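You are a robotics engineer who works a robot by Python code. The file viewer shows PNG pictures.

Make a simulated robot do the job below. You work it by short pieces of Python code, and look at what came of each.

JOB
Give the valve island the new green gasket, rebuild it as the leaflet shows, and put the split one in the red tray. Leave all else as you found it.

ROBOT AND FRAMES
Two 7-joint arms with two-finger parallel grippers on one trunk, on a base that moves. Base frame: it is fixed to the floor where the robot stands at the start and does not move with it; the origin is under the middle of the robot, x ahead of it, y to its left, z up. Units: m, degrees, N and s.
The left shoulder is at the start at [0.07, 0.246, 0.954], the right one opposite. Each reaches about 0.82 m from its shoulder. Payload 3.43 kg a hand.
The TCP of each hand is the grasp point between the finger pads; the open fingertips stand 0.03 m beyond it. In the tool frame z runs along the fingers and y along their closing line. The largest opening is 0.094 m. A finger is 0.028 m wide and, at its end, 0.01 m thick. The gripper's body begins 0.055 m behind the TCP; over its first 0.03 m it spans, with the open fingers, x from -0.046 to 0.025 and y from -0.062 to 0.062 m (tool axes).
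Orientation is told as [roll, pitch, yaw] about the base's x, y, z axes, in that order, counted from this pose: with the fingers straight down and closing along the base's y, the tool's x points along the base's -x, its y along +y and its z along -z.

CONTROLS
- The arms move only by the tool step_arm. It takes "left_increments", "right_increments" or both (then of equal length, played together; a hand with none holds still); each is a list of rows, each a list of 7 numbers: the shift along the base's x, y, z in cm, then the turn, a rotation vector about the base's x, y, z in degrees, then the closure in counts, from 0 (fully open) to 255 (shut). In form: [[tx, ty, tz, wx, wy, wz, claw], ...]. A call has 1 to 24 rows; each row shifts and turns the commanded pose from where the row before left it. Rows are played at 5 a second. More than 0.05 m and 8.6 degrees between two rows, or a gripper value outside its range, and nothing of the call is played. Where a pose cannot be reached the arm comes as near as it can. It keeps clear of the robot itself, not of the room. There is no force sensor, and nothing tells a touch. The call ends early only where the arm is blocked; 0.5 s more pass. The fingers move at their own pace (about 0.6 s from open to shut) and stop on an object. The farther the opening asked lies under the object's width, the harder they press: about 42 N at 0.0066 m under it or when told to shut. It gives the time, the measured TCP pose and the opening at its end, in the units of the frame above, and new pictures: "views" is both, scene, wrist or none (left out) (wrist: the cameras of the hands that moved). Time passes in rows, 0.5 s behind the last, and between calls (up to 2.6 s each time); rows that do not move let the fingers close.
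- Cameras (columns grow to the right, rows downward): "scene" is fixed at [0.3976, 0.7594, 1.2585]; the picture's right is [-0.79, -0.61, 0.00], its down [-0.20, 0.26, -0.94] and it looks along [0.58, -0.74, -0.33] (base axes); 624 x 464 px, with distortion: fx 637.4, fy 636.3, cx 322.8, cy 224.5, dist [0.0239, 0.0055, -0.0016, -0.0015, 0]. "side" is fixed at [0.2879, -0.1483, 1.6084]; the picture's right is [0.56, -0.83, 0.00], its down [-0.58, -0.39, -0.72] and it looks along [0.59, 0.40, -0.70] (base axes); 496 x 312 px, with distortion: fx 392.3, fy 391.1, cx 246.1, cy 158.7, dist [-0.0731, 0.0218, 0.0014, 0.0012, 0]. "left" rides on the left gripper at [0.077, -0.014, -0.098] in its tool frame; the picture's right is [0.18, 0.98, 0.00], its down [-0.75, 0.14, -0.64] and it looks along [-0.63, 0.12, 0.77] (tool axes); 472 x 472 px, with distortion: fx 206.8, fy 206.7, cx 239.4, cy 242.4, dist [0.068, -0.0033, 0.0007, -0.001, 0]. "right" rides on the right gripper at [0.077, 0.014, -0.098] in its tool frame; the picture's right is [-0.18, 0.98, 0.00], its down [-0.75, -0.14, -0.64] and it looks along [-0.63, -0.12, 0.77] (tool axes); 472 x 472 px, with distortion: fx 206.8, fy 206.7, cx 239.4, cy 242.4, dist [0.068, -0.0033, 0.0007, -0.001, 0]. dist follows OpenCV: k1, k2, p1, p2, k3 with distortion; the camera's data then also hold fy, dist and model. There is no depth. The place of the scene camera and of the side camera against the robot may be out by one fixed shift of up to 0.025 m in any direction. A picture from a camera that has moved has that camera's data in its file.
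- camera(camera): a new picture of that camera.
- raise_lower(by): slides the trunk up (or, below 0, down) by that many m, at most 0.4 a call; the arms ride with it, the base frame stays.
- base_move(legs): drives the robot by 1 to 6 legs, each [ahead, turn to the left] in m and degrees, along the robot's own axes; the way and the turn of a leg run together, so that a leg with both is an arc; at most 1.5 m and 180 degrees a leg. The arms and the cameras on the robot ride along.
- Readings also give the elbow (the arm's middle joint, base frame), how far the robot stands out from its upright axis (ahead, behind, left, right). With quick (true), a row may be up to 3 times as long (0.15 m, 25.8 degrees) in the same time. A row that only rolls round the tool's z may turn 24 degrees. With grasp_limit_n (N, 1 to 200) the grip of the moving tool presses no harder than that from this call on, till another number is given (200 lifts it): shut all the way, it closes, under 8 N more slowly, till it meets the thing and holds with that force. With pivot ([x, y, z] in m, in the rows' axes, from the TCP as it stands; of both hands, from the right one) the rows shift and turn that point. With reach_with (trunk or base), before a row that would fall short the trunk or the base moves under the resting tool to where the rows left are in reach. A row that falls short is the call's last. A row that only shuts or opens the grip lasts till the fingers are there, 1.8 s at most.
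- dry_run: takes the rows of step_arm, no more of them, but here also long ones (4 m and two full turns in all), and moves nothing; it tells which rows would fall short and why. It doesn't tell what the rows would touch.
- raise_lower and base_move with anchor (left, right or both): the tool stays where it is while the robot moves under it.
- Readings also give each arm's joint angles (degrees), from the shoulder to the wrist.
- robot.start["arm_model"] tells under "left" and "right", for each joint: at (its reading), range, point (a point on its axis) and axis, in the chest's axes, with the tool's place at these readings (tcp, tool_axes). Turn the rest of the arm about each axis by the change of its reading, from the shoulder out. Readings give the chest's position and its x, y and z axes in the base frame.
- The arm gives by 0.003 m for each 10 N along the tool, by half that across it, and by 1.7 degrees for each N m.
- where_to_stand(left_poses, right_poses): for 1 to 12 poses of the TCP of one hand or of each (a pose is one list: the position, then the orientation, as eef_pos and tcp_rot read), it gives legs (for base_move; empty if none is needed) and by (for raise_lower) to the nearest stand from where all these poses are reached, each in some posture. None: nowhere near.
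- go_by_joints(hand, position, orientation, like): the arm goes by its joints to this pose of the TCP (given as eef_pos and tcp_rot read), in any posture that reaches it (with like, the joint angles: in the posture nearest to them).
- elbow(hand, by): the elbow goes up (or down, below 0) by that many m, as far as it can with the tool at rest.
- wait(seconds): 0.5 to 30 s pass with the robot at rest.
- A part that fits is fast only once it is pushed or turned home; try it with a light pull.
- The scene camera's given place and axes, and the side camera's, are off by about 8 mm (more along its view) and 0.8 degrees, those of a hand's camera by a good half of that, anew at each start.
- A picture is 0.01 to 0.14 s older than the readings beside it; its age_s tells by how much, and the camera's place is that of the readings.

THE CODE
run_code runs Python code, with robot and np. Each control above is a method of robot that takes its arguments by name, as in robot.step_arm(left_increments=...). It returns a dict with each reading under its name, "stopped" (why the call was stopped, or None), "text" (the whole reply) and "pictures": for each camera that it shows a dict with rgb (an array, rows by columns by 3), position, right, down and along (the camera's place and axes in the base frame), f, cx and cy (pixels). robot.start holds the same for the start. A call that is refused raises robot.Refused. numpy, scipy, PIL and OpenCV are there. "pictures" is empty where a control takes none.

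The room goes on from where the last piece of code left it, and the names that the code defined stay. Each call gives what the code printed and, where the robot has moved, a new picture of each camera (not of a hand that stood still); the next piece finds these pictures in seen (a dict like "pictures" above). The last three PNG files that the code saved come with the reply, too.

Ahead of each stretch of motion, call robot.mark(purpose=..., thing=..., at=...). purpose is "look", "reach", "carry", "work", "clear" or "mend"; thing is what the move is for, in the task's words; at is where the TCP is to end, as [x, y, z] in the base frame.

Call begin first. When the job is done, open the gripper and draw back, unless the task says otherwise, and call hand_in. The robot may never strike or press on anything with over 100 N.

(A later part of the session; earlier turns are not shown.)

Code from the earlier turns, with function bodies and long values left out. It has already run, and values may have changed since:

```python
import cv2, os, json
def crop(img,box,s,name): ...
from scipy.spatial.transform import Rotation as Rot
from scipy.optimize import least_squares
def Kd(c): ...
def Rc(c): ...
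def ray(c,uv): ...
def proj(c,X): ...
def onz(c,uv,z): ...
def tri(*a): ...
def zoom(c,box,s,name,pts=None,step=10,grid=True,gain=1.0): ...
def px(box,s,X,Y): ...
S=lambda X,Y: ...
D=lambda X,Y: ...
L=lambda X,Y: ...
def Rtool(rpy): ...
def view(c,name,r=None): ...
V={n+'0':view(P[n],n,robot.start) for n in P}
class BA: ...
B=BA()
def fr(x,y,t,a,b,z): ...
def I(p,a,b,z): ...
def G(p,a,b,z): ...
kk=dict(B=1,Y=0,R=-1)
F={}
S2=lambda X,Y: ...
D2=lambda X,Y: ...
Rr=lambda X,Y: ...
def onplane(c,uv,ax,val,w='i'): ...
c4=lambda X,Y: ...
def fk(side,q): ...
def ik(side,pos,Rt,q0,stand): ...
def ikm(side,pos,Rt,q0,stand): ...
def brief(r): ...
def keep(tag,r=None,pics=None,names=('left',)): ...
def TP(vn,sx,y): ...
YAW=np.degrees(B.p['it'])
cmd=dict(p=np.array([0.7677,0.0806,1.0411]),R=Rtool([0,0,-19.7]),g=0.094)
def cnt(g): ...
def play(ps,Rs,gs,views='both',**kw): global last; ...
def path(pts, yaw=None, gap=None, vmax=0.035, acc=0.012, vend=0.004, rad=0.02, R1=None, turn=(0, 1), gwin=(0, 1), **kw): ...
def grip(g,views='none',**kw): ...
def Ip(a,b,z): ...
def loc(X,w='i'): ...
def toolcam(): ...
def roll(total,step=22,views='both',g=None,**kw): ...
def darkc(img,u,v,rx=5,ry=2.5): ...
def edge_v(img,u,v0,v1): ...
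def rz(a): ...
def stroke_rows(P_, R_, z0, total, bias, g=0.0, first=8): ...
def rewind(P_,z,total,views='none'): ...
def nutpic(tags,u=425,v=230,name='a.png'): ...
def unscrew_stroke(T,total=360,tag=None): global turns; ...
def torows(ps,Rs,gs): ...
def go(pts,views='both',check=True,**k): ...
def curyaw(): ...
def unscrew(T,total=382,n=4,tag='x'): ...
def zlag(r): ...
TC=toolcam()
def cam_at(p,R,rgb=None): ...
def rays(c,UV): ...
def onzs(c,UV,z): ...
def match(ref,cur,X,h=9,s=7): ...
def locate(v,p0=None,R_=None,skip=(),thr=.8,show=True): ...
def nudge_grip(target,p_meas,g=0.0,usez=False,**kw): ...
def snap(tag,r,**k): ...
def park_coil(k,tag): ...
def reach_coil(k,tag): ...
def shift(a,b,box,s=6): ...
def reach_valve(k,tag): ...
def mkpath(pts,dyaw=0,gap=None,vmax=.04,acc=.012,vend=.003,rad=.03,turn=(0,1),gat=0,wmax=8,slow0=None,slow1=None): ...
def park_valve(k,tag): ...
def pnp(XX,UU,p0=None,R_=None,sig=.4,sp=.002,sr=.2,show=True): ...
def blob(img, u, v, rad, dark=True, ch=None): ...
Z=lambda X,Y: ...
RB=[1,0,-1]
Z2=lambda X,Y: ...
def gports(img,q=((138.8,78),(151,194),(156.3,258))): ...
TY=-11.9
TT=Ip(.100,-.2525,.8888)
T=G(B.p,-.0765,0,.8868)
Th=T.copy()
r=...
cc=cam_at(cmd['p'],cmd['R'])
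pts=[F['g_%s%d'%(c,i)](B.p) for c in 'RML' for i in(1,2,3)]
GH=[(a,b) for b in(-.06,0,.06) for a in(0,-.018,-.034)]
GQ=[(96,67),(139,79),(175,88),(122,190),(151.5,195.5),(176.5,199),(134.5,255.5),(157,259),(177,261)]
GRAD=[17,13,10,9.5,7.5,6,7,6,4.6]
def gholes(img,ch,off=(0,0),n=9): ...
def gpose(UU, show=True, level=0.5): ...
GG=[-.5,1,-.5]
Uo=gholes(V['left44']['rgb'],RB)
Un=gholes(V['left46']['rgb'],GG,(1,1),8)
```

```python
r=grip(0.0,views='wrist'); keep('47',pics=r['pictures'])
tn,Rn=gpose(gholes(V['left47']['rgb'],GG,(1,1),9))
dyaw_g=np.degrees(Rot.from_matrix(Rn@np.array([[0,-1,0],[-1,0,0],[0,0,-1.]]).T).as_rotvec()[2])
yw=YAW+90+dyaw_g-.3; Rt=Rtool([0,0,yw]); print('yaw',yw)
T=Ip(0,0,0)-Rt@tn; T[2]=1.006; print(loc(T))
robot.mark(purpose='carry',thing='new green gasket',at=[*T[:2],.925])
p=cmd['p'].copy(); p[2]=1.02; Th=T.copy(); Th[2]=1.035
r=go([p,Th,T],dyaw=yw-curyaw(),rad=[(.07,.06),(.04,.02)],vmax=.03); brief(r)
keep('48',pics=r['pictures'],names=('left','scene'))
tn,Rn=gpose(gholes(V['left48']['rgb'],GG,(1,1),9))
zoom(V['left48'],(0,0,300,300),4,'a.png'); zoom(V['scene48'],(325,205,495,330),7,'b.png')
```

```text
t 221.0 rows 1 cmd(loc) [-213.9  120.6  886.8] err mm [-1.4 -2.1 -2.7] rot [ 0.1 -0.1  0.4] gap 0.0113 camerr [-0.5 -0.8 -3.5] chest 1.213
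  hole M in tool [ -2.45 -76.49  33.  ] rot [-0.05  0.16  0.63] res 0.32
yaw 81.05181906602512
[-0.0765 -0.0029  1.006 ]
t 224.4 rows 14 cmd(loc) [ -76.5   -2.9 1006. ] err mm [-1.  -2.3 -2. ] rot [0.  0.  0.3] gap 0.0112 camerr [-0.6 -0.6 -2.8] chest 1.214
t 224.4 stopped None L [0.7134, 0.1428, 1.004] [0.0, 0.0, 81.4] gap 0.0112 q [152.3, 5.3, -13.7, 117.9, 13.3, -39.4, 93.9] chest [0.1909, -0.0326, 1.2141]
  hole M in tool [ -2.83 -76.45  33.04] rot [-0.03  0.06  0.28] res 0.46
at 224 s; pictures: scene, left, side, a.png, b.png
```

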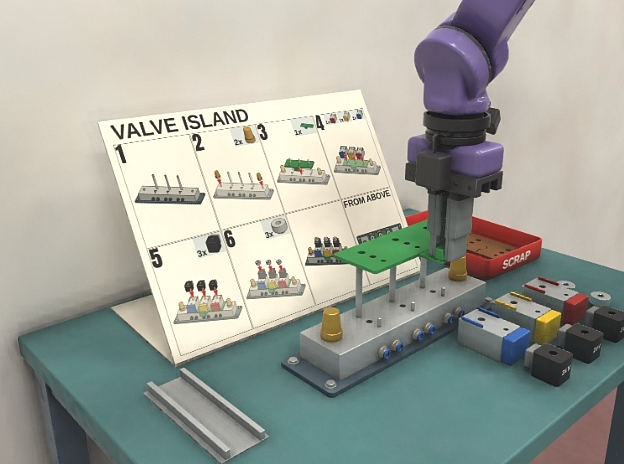

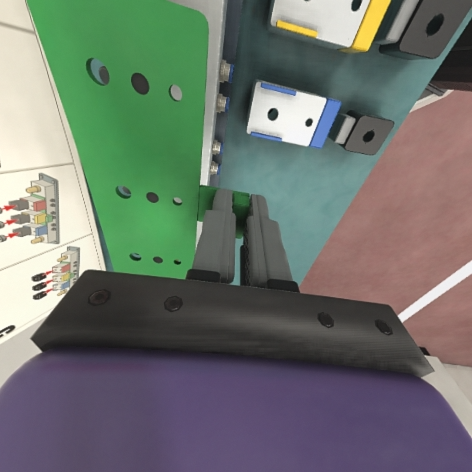

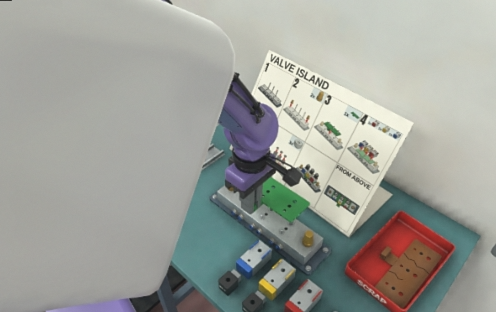

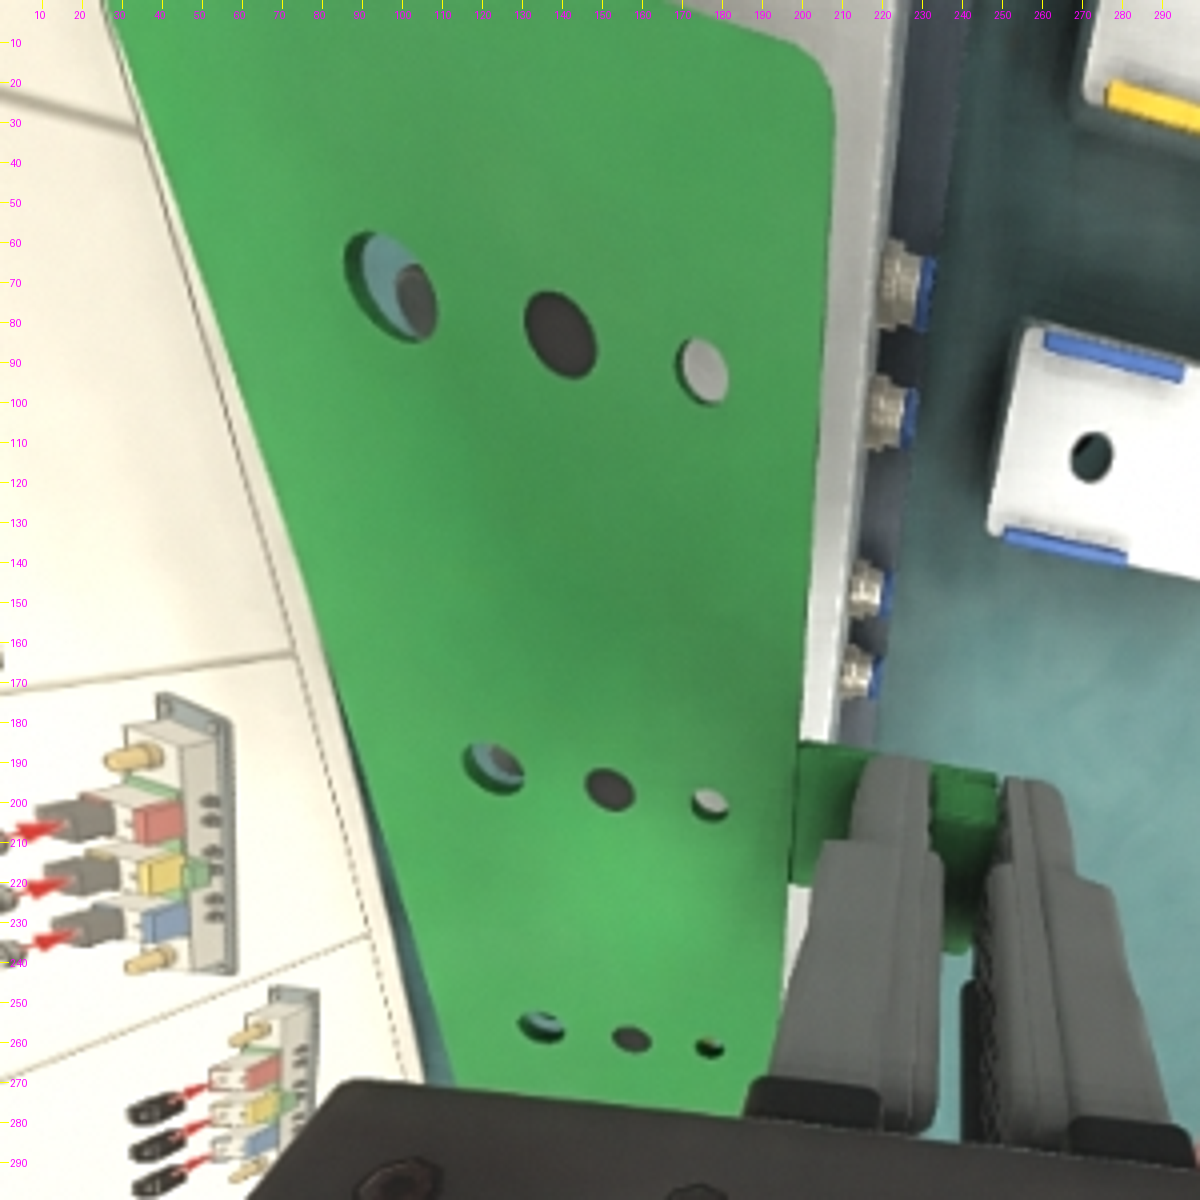

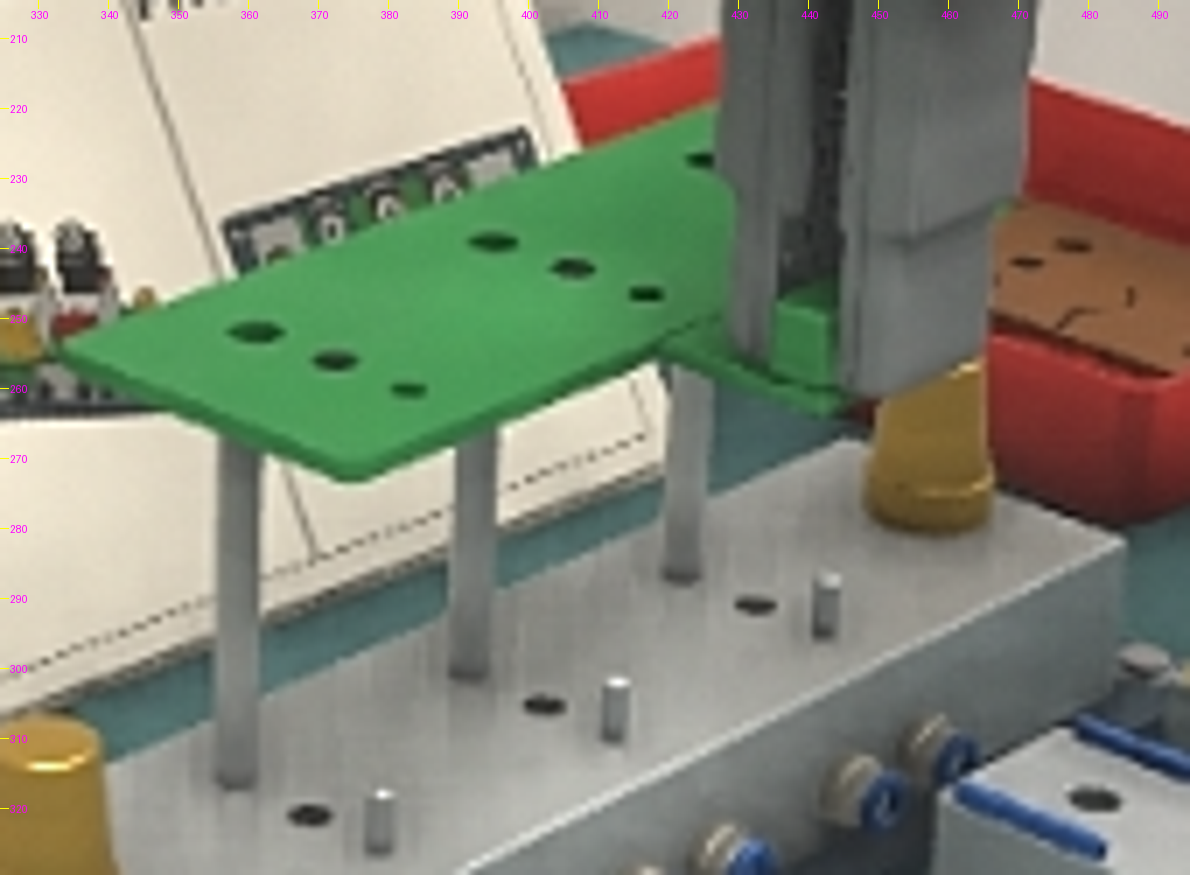

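```python
def sblob(img,u,v,rx,ry,ch=None):
    im=img.astype(np.float32); g=im.mean(2) if ch is None else im@np.array(ch,np.float32); s=8
    Wn=cv2.getRectSubPix(g,(25,17),(float(u),float(v))); up=cv2.resize(Wn,None,fx=s,fy=s,interpolation=cv2.INTER_CUBIC)
    yy,xx=np.mgrid[:up.shape[0],:up.shape[1]]; X=(xx+.5)/s-.5-12; Y=(yy+.5)/s-.5-8; e=(X/rx)**2+(Y/ry)**2
    m=e<1; th=(np.percentile(up[m],5)+np.median(up[(e>1)&(e<1.5)]))/2; w=(up<th)&m
    return np.array([X[w].mean()+u,Y[w].mean()+v])
sc=B.cam(V['scene0']); Z=lambda X,Y:px((325,205),7,X,Y)
# local check of the scene camera: nut holes at the start, ports on the bare manifold
for k,q in dict(nutB=(359,252.7),nutY=(393.5,240),nutR=(424.8,228.3)).items(): print(k,sblob(V['scene0']['rgb'],*q,5.5,2.8)-proj(sc,Ip(0,kk[k[-1]]*.06,.971))[0])
for b,q in((.06,(310,816)),(0,(545,705)),(-.06,(755,605))): print('port',b,sblob(V['scene48']['rgb'],*Z(*q),5,3)-proj(sc,Ip(-.018,b,.8875))[0])
SQ={6:(256,332),7:(335,361),8:(408,390),3:(493,242),4:(573,268),5:(646,294)}
US={i:sblob(V['scene48']['rgb'],*Z(*q),6,3) for i,q in SQ.items()}; print(US)
cc=cam_at(cmd['p'],cmd['R']); th=np.linspace(0,2*np.pi,16,endpoint=False)
ring=lambda b,r_,z:[Ip(r_*np.cos(t),b+r_*np.sin(t),z) for t in th]
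zoom(V['left48'],(78,50,122,94),20,'a.png',pts=proj(cc,ring(-.06,.003,.9648)),step=5); zoom(V['left48'],(110,176,140,206),25,'b.png',pts=proj(cc,ring(0,.003,.9648)),step=5)
zoom(V['left43'],(50,215,100,260),18,'c.png',step=5)
```

```text
nutB [0.2162 0.338 ]
nutY [0.1599 0.3714]
nutR [0.3811 0.464 ]
port 0.06 [-0.0711 -0.5033]
port 0 [ 0.0718 -0.4626]
port -0.06 [ 0.0239 -0.4929]
{6: array([361.2077, 252.0272]), 7: array([372.435 , 256.1932]), 8: array([382.8863, 260.3098]), 3: array([395.1269, 239.1902]), 4: array([406.4668, 242.753 ]), 5: array([416.8792, 246.568 ])}
at 224 s; pictures: a.png, b.png, c.png
```

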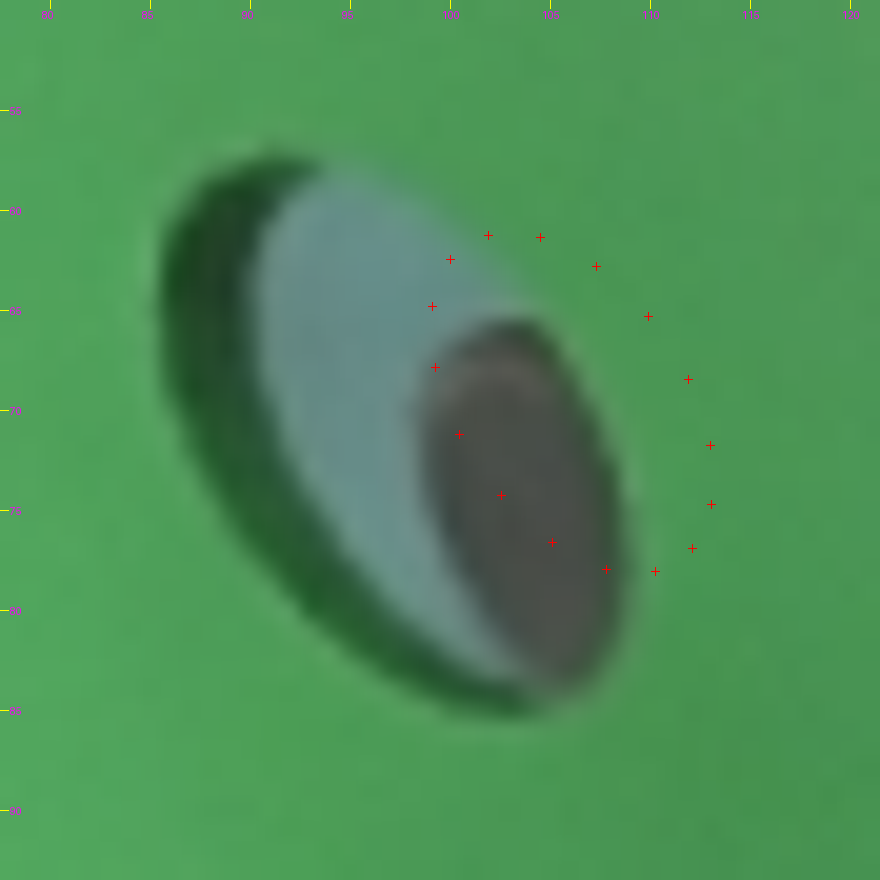

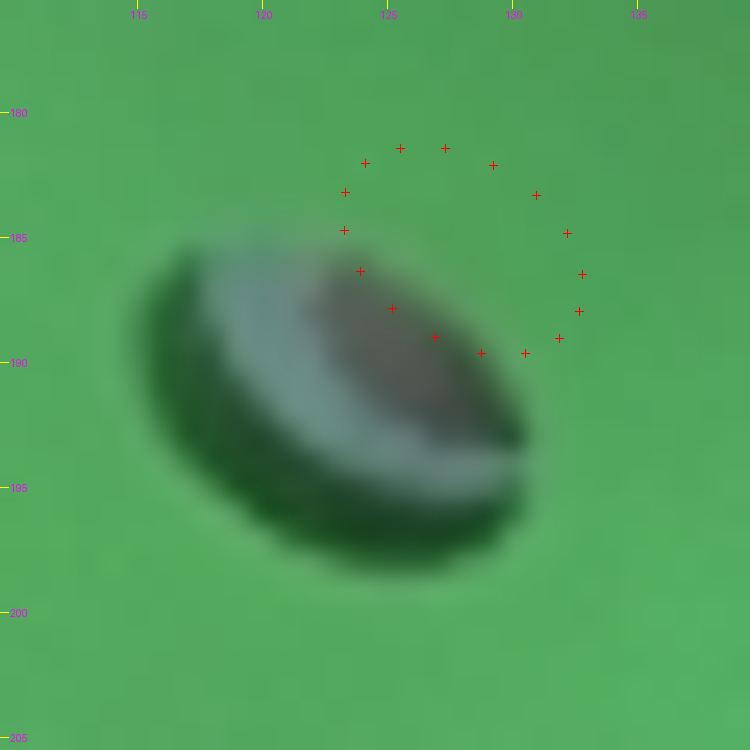

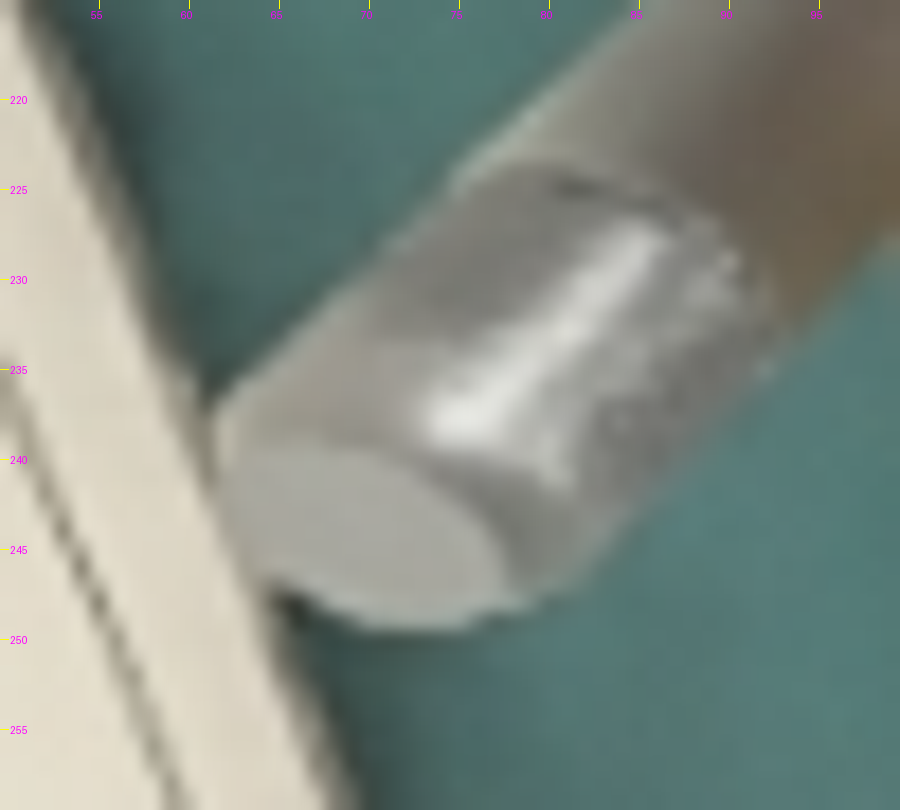

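```python
keep('48',names=('side',))
SIL={-.06:[px((78,50),20,*q) for q in[(470,332),(437,362),(418,410),(422,470),(440,540),(475,610),(510,665)]],0:[px((110,176),25,*q) for q in[(312,275),(308,320),(335,375),(385,420),(445,448),(510,452)]]}
th=np.linspace(0,2*np.pi,48,endpoint=False)
def studhull(c,b):
    X=[Ip(r_*np.cos(t),b+r_*np.sin(t),z) for r_,z in((.003,.9648),(.004,.9636),(.004,.955)) for t in th]
    return cv2.convexHull((proj(c,X)*10).astype(np.float32))
sdc=B.cam(V['side0'])
zoom(V['side48'],(235,160,325,235),12,'a.png',pts=proj(sdc,[Ip(a,b,.972) for a,b in GH]))
def gfit(sil,US,UD={},sw=1):
    def mk(x):
        p=cmd['p']+x[:3]; R=Rot.from_rotvec(x[3:]).as_matrix()@cmd['R']
        return p,R,np.array([p+R@(tn+Rn@[a,b,0]) for a,b in GH])
    def f(x):
        p,R,H=mk(x); c=cam_at(p,R); out=[]
        for b,qs in sil.items():
            h=studhull(c,b); out+=[cv2.pointPolygonTest(h,(q[0]*10,q[1]*10),True)/10/.5 for q in qs]
        for i,u in US.items(): out+=list((proj(sc,H[i])[0]+[.22,.38]-u)/.25*sw)
        for i,u in UD.items(): out+=list((proj(sdc,H[i])[0]-u)/.4)
        return np.r_[out,x[:3]/.002,x[3:5]/np.radians(.2),x[5]/np.radians(.5)]
    r=least_squares(f,np.zeros(6),x_scale=.001,diff_step=None,jac=lambda x:np.array([(f(x+e*5e-5)-f(x-e*5e-5))/1e-4 for e in np.eye(6)]).T)
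    p,R,H=mk(r.x); print('off',(r.x[:3]*1000).round(1),np.degrees(r.x[3:]).round(2),'holes',[(loc(H[i])*1000).round(1).tolist() for i in(0,3,6)],'res',r.fun.round(1)); return p,R,H
p_,R_,H=gfit(SIL,US); gfit(SIL,{}); gfit({},US)
```

```text
off [-0.8 -2.7 -0.7] [-0.06  0.1   0.23] holes [[-0.1, -62.2, 972.3], [-0.4, -2.2, 972.2], [-0.7, 57.8, 972.0]] res [ 0.1  0.  -0.1  0.2  0.2  0.1 -0.5  0.2 -0.7 -0.9 -0.6 -0.2  0.8  0.1 -0.2  0.1  0.3 -0.4 -0.3  0.9 -0.2  0.5  1.1  0.1  0.1 -0.4 -1.4 -0.3 -0.3
  0.5  0.5]
off [-0.9 -2.8 -0.7] [-0.06  0.03  0.3 ] holes [[-0.2, -62.2, 972.3], [-0.5, -2.2, 972.2], [-0.9, 57.8, 972.1]] res [ 0.1 -0.  -0.1  0.3  0.3  0.2 -0.4  0.5 -0.4 -0.6 -0.4 -0.1  0.8 -0.5 -1.4 -0.4 -0.3  0.1  0.6]
off [-1.6 -1.4  0. ] [-0.04  0.03  0.44] holes [[-1.0, -60.7, 973.1], [-1.5, -0.7, 973.0], [-2.0, 59.3, 972.9]] res [-0.3 -0.3  0.   0.3 -0.3 -0.3  0.3 -0.5  0.2  0.9 -0.  -0.1 -0.8 -0.7  0.  -0.2  0.2  0.9]
at 224 s; pictures: a.png
```

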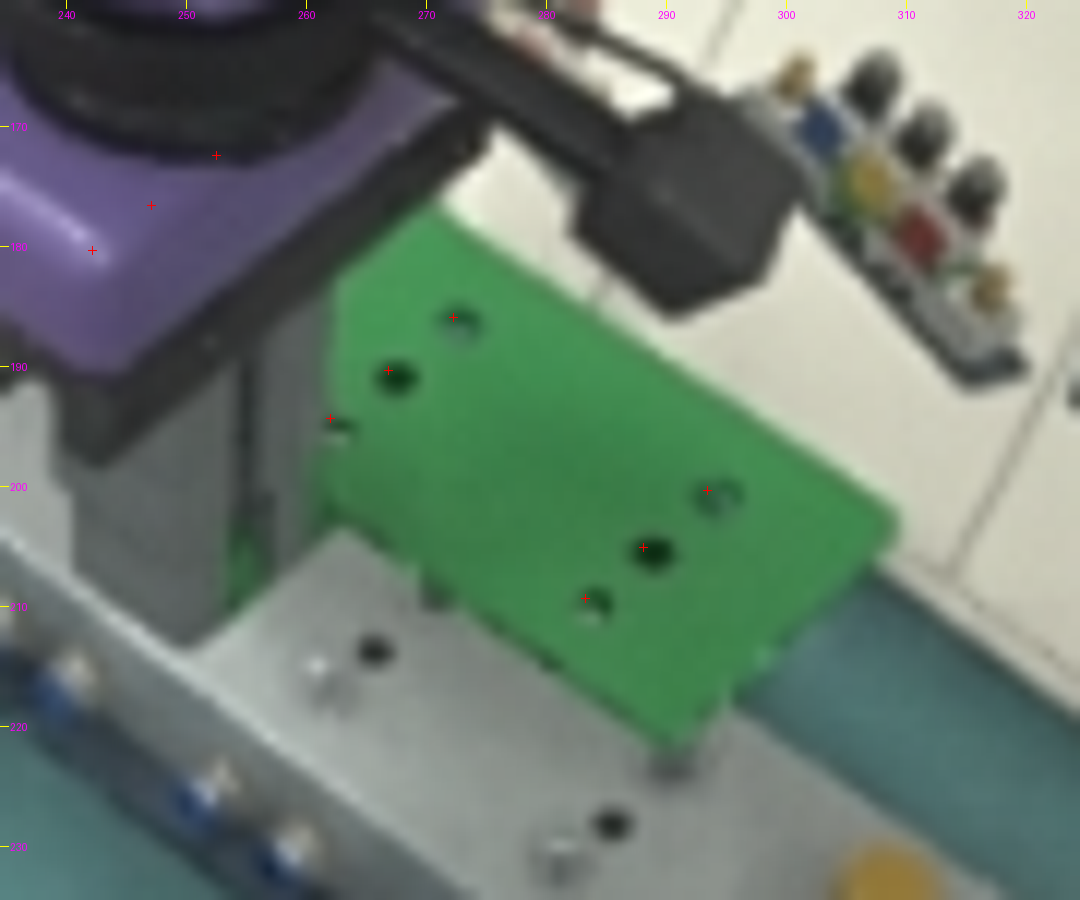

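```python
def correct(Hm,target,dyaw,dz,g=0.0,n=2,**kw):
    # move so that the point Hm of the held part comes over target, turning about it
    d=np.array(target)-Hm; d[2]=dz; arm=cmd['p']-Hm; arm[2]=0
    p1=cmd['p']+d+rz(dyaw)@arm-arm; R1=rz(dyaw)@cmd['R']
    mid=p1.copy(); mid[2]=(cmd['p'][2]+p1[2])/2
    return play([mid,p1][-n:],[R1]*n,[g]*n,**kw)
r=correct(H[3],Ip(0,0,0),-.29,-.003)
keep('49',pics=r['pictures'],names=('left','scene'))
tn,Rn=gpose(gholes(V['left49']['rgb'],GG,(1,1),9))
US={i:sblob(V['scene49']['rgb'],*(u+[-1.5,2.5]),6,3) for i,u in US.items()}; gfit({},US)
zoom(V['left49'],(78,50,122,94),20,'a.png',step=5); zoom(V['left49'],(110,176,140,206),25,'b.png',step=5); zoom(V['left49'],(122,242,152,272),25,'c.png',step=5)
```

```text
t 225.2 rows 2 cmd(loc) [ -76.1   -0.3 1003. ] err mm [-0.5 -0.6 -1.5] rot [0.  0.  0.6] gap 0.0112 camerr [ 1.8  1.3 -1. ] chest 1.214
  hole M in tool [ -2.85 -76.47  32.98] rot [0.06 0.08 0.28] res 0.41
off [-0.9 -0.9  0.9] [-0.01  0.02  0.45] holes [[-0.2, -57.9, 971.0], [-0.4, 2.1, 970.9], [-0.6, 62.1, 970.8]] res [-0.4 -0.4  0.   0.5 -0.  -0.2  0.9 -0.3  0.4  0.4 -0.9 -0.  -0.5 -0.5  0.5 -0.1  0.1  0.9]
at 225 s; pictures: scene, left, side, a.png, b.png, c.png
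```

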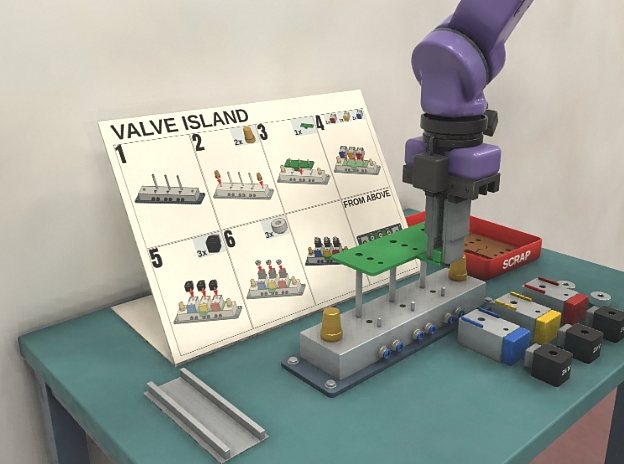

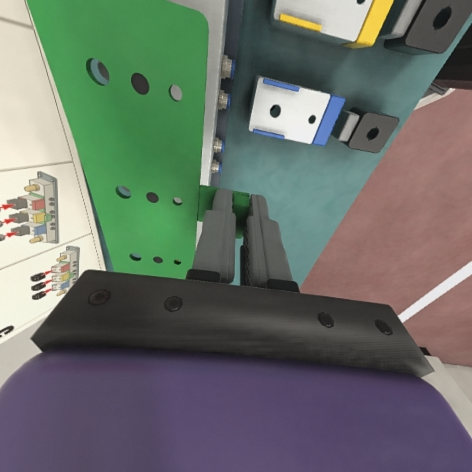

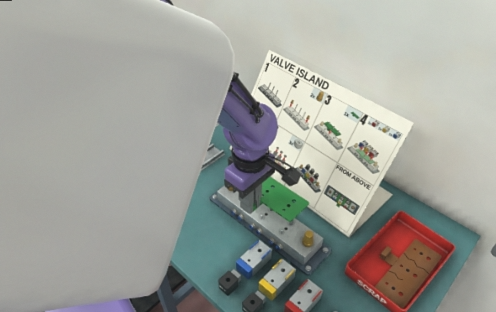

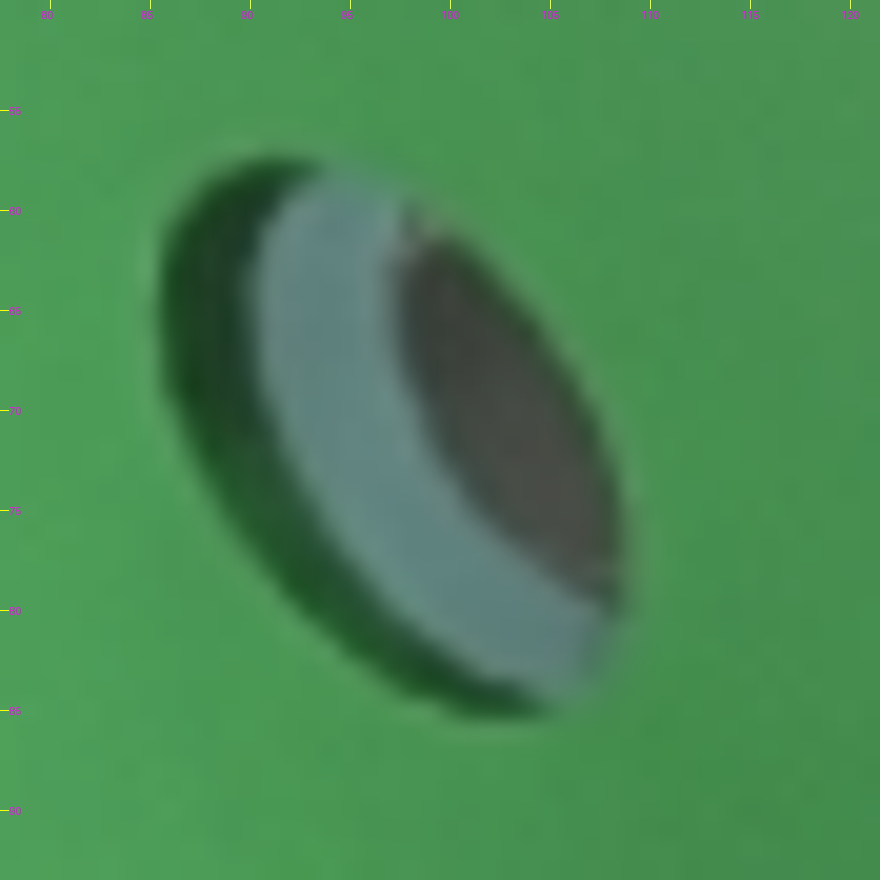

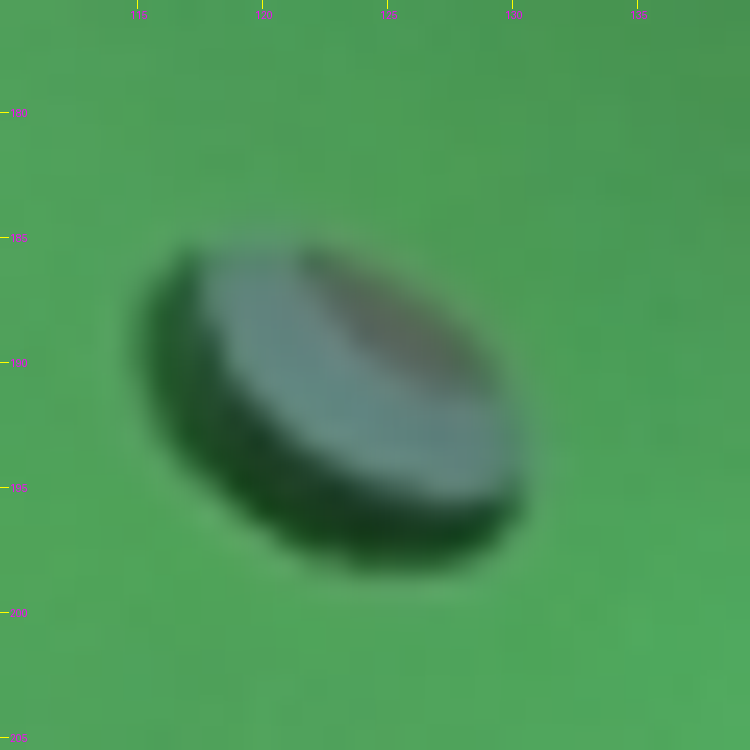

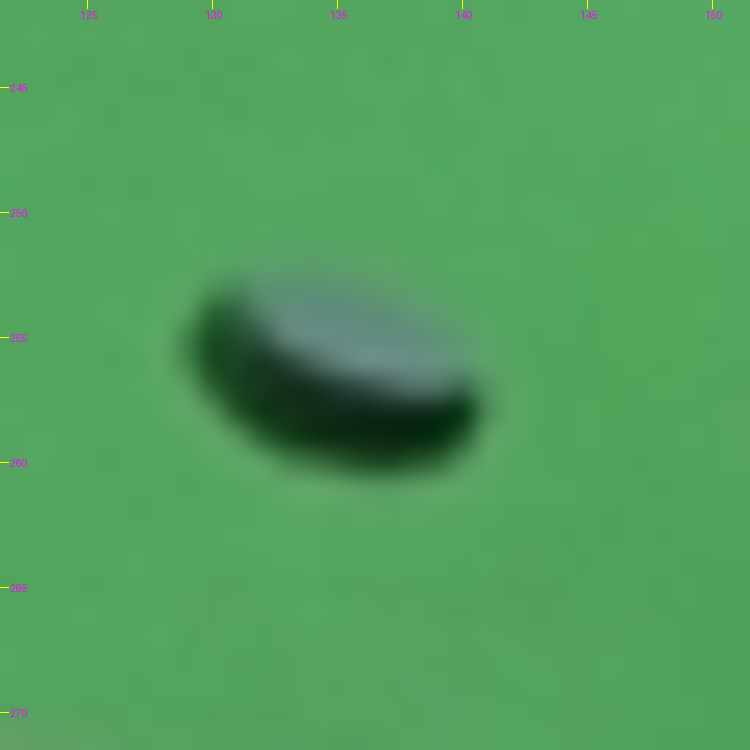

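```python
SIL={-.06:[px((78,50),20,*q) for q in[(400,225),(393,280),(400,350),(422,430),(460,500),(520,560),(590,603)]],0:[px((110,176),25,*q) for q in[(300,262),(320,305),(365,355),(420,390),(480,402)]]}
p_,R_,H=gfit(SIL,US); gfit(SIL,{})
```

```text
off [ 0.  -2.4  0.2] [-0.05  0.07  0.43] holes [[1.0, -59.3, 970.3], [0.8, 0.7, 970.1], [0.6, 60.7, 970.0]] res [-0.1  0.5  0.6 -0.1 -0.4 -0.   0.4 -0.8 -0.8 -0.7 -0.5  0.4  0.1 -0.2  0.3  0.6  0.2 -0.1  1.  -0.1  0.4  0.6 -1.1  0.1  0.  -1.2  0.1 -0.2  0.3
  0.9]
off [-0.1 -2.5 -0.1] [-0.08  0.01  0.56] holes [[1.0, -59.2, 970.1], [0.7, 0.8, 969.9], [0.4, 60.8, 969.8]] res [-0.   0.5  0.5 -0.1 -0.5 -0.1  0.3 -0.4 -0.4 -0.3 -0.2  0.6 -0.  -1.3 -0.  -0.4  0.1  1.1]
at 225 s; pictures: none, as the robot has not moved
```

```python
r=correct(H[3],Ip(.0001,.0001,0),-.15,-.007)
keep('50',pics=r['pictures'],names=('left','scene'))
gpose(gholes(V['left50']['rgb'],GG,(1,1),9)*np.array([np.nan,1,1]*3)[:,None])
zoom(V['left50'],(60,30,210,280),4.4,'a.png'); zoom(V['scene50'],(325,205,495,330),7,'b.png')
```

```text
t 225.9 rows 2 cmd(loc) [-76.7  -0.8 996. ] err mm [ 0.3 -0.8 -1.4] rot [0.1 0.1 0.2] gap 0.0112 camerr [ 0.1  1.  -2.4] chest 1.214
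  hole M in tool [ -2.9  -76.48  32.76] rot [0.47 0.09 0.26] res 0.42
at 226 s; pictures: scene, left, side, a.png, b.png
```

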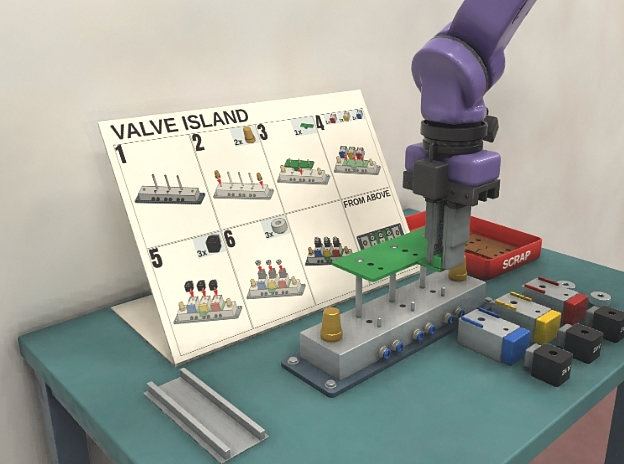

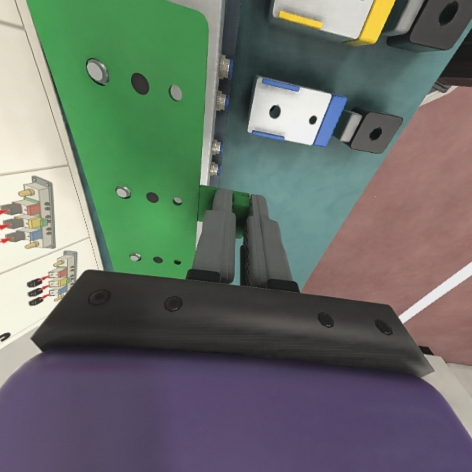

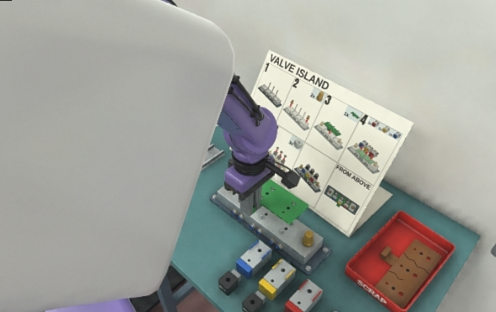

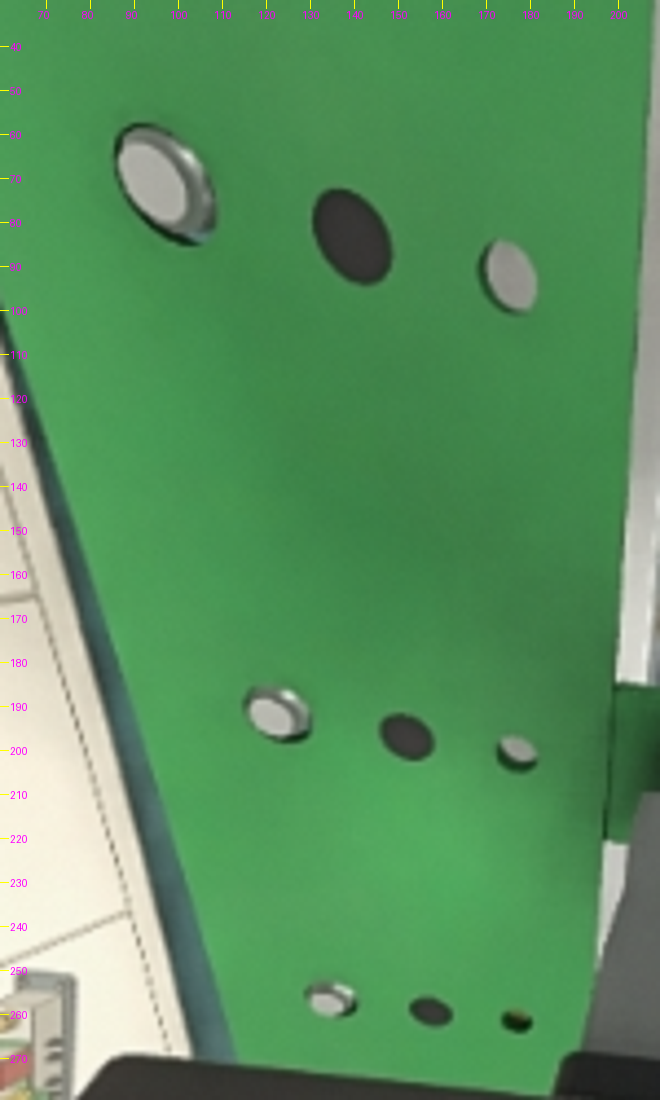

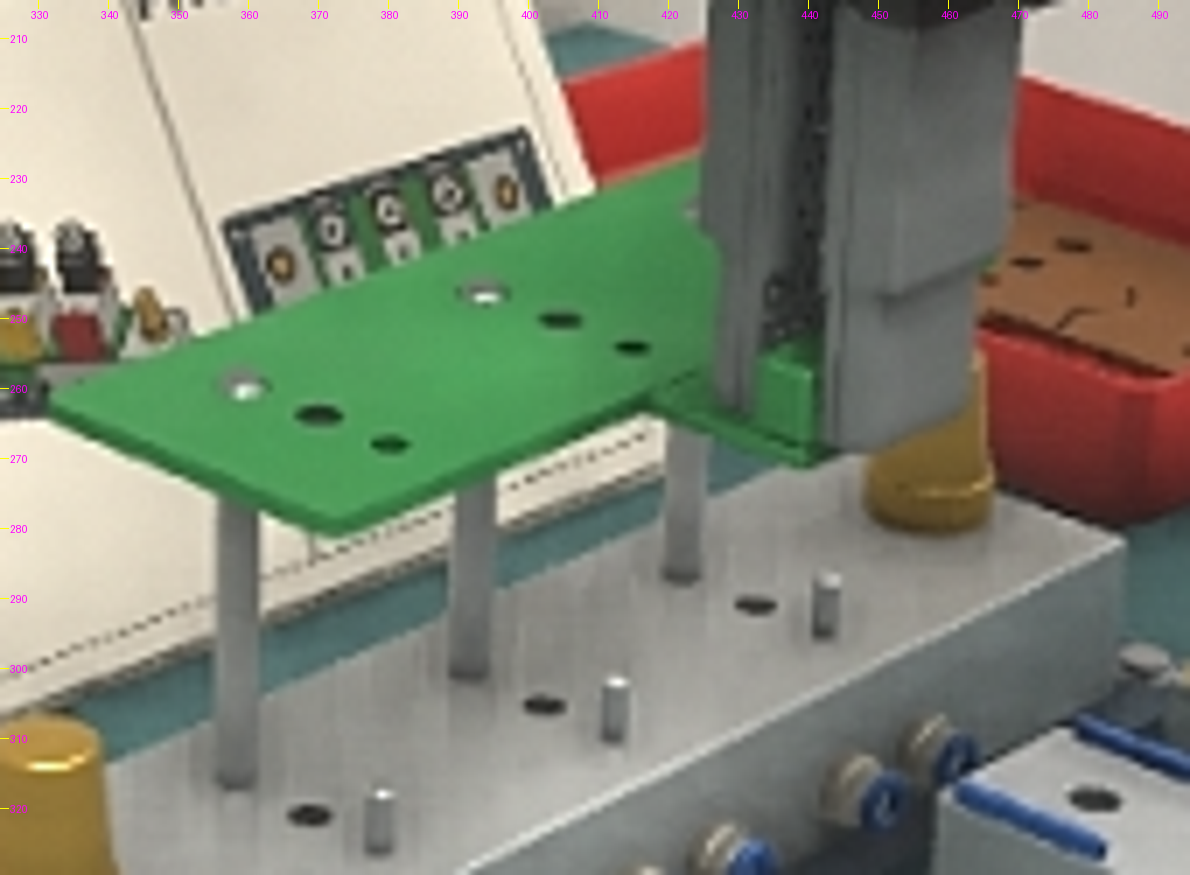

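```python
p=cmd['p'].copy(); p[2]=.939
r=go([p],vmax=.009,acc=.005)
keep('51',pics=r['pictures'],names=('left','scene'))
gpose(gholes(V['left51']['rgb'],GG,(1,1),9)*np.array([np.nan,1,1]*3)[:,None],level=3)
zoom(V['left51'],(60,30,210,280),4.4,'a.png'); zoom(V['scene51'],(325,225,495,350),7,'b.png')
```

```text
t 227.9 rows 8 cmd(loc) [-76.7  -0.8 939. ] err mm [ 0.1 -1.9 -0.9] rot [ 0.1 -0.   0.2] gap 0.0112 camerr [ 0.7 -0.3 -2.3] chest 1.214
  hole M in tool [ -2.98 -76.5   31.93] rot [2.34 0.11 0.23] res 0.19
at 228 s; pictures: scene, left, side, a.png, b.png
```

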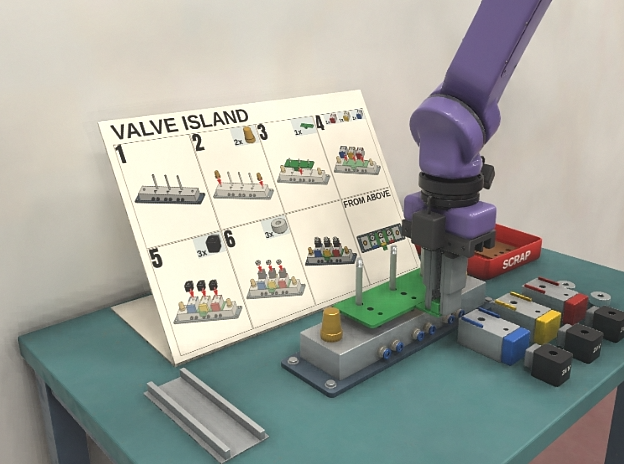

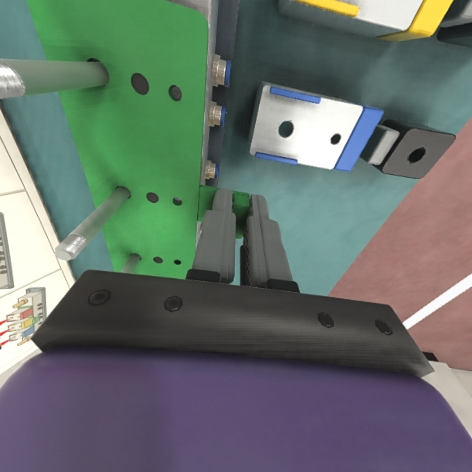

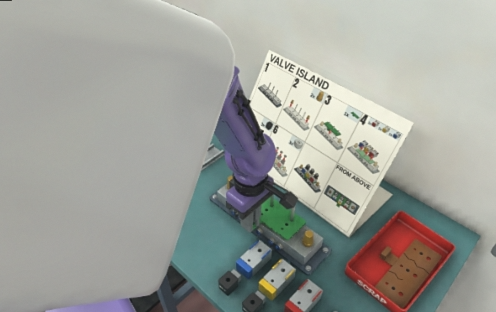

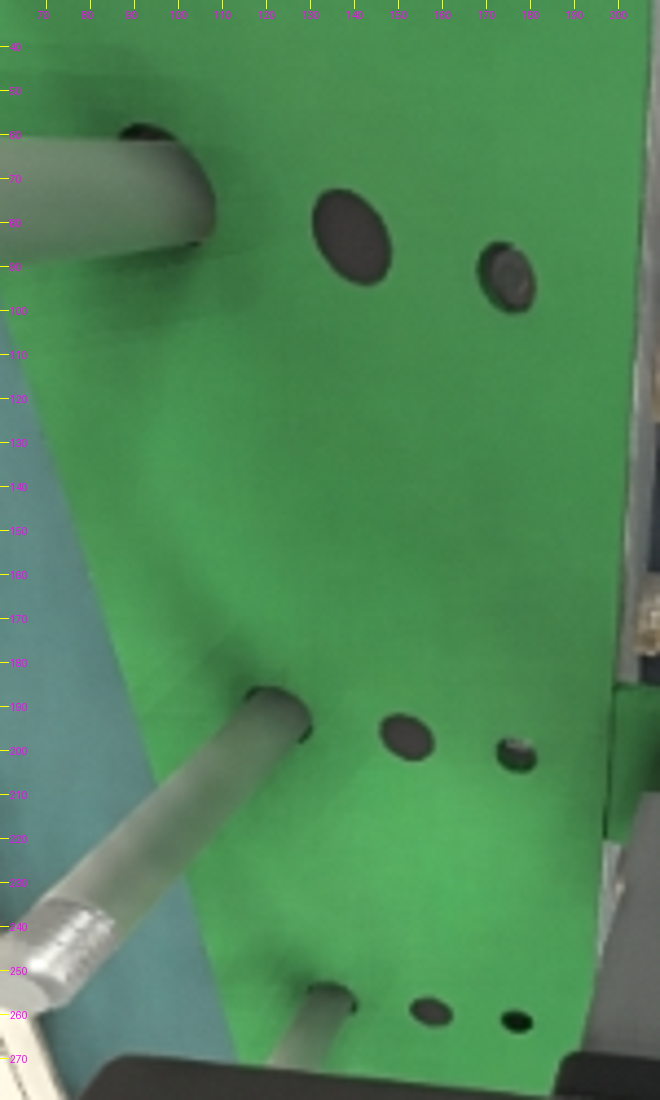

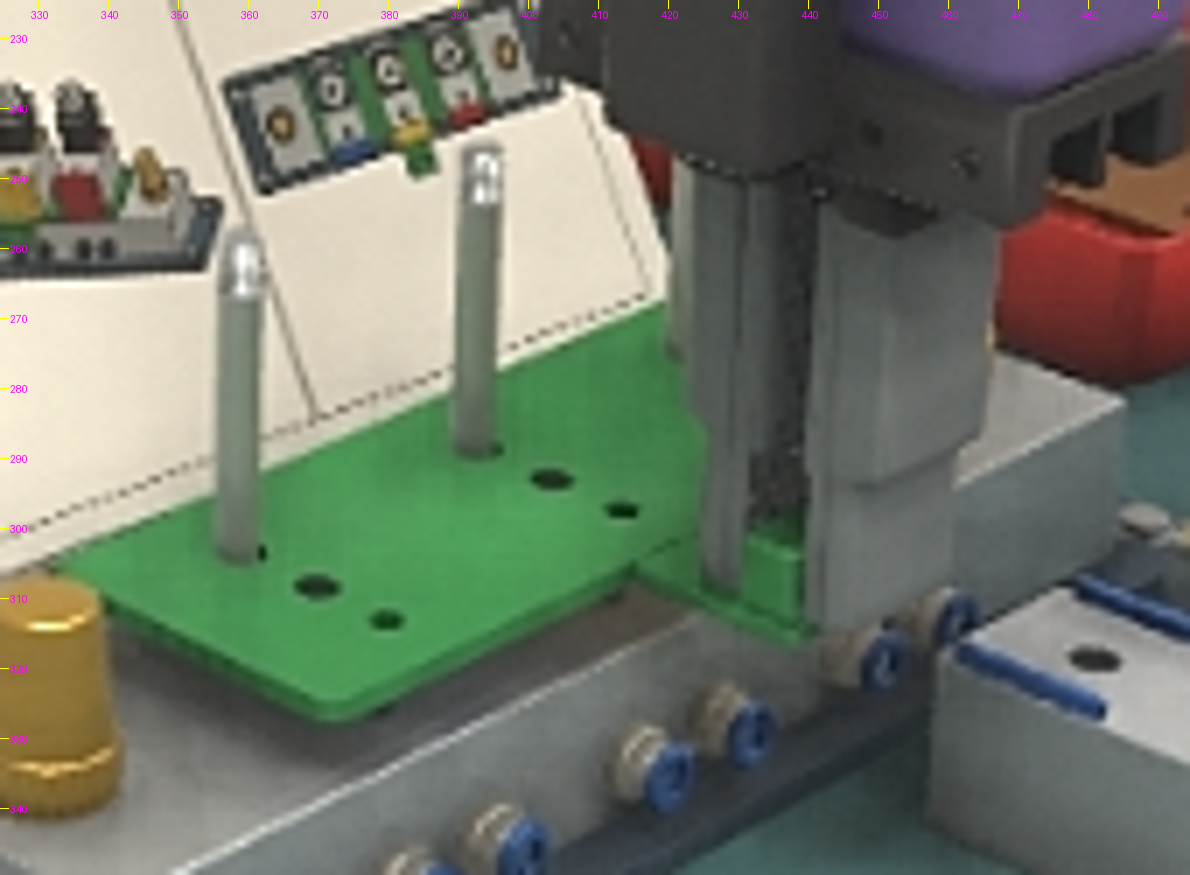

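```python
r=go([Ip(-.0765,0.0,.936),Ip(-.0765,0.0,.9228)],vmax=.004,acc=.004,vend=.002,rad=.001)
keep('52',pics=r['pictures'],names=('left','scene'))
zoom(V['left52'],(60,30,210,280),4.4,'a.png'); zoom(V['scene52'],(325,235,495,360),7,'b.png')
```

```text
t 229.2 rows 5 cmd(loc) [-76.5   0.  922.8] err mm [-1.8 -1.9  2.4] rot [ 0.1 -0.3  0.2] gap 0.0112 camerr [-0.4 -0.7  0.3] chest 1.215
at 229 s; pictures: scene, left, side, a.png, b.png
```

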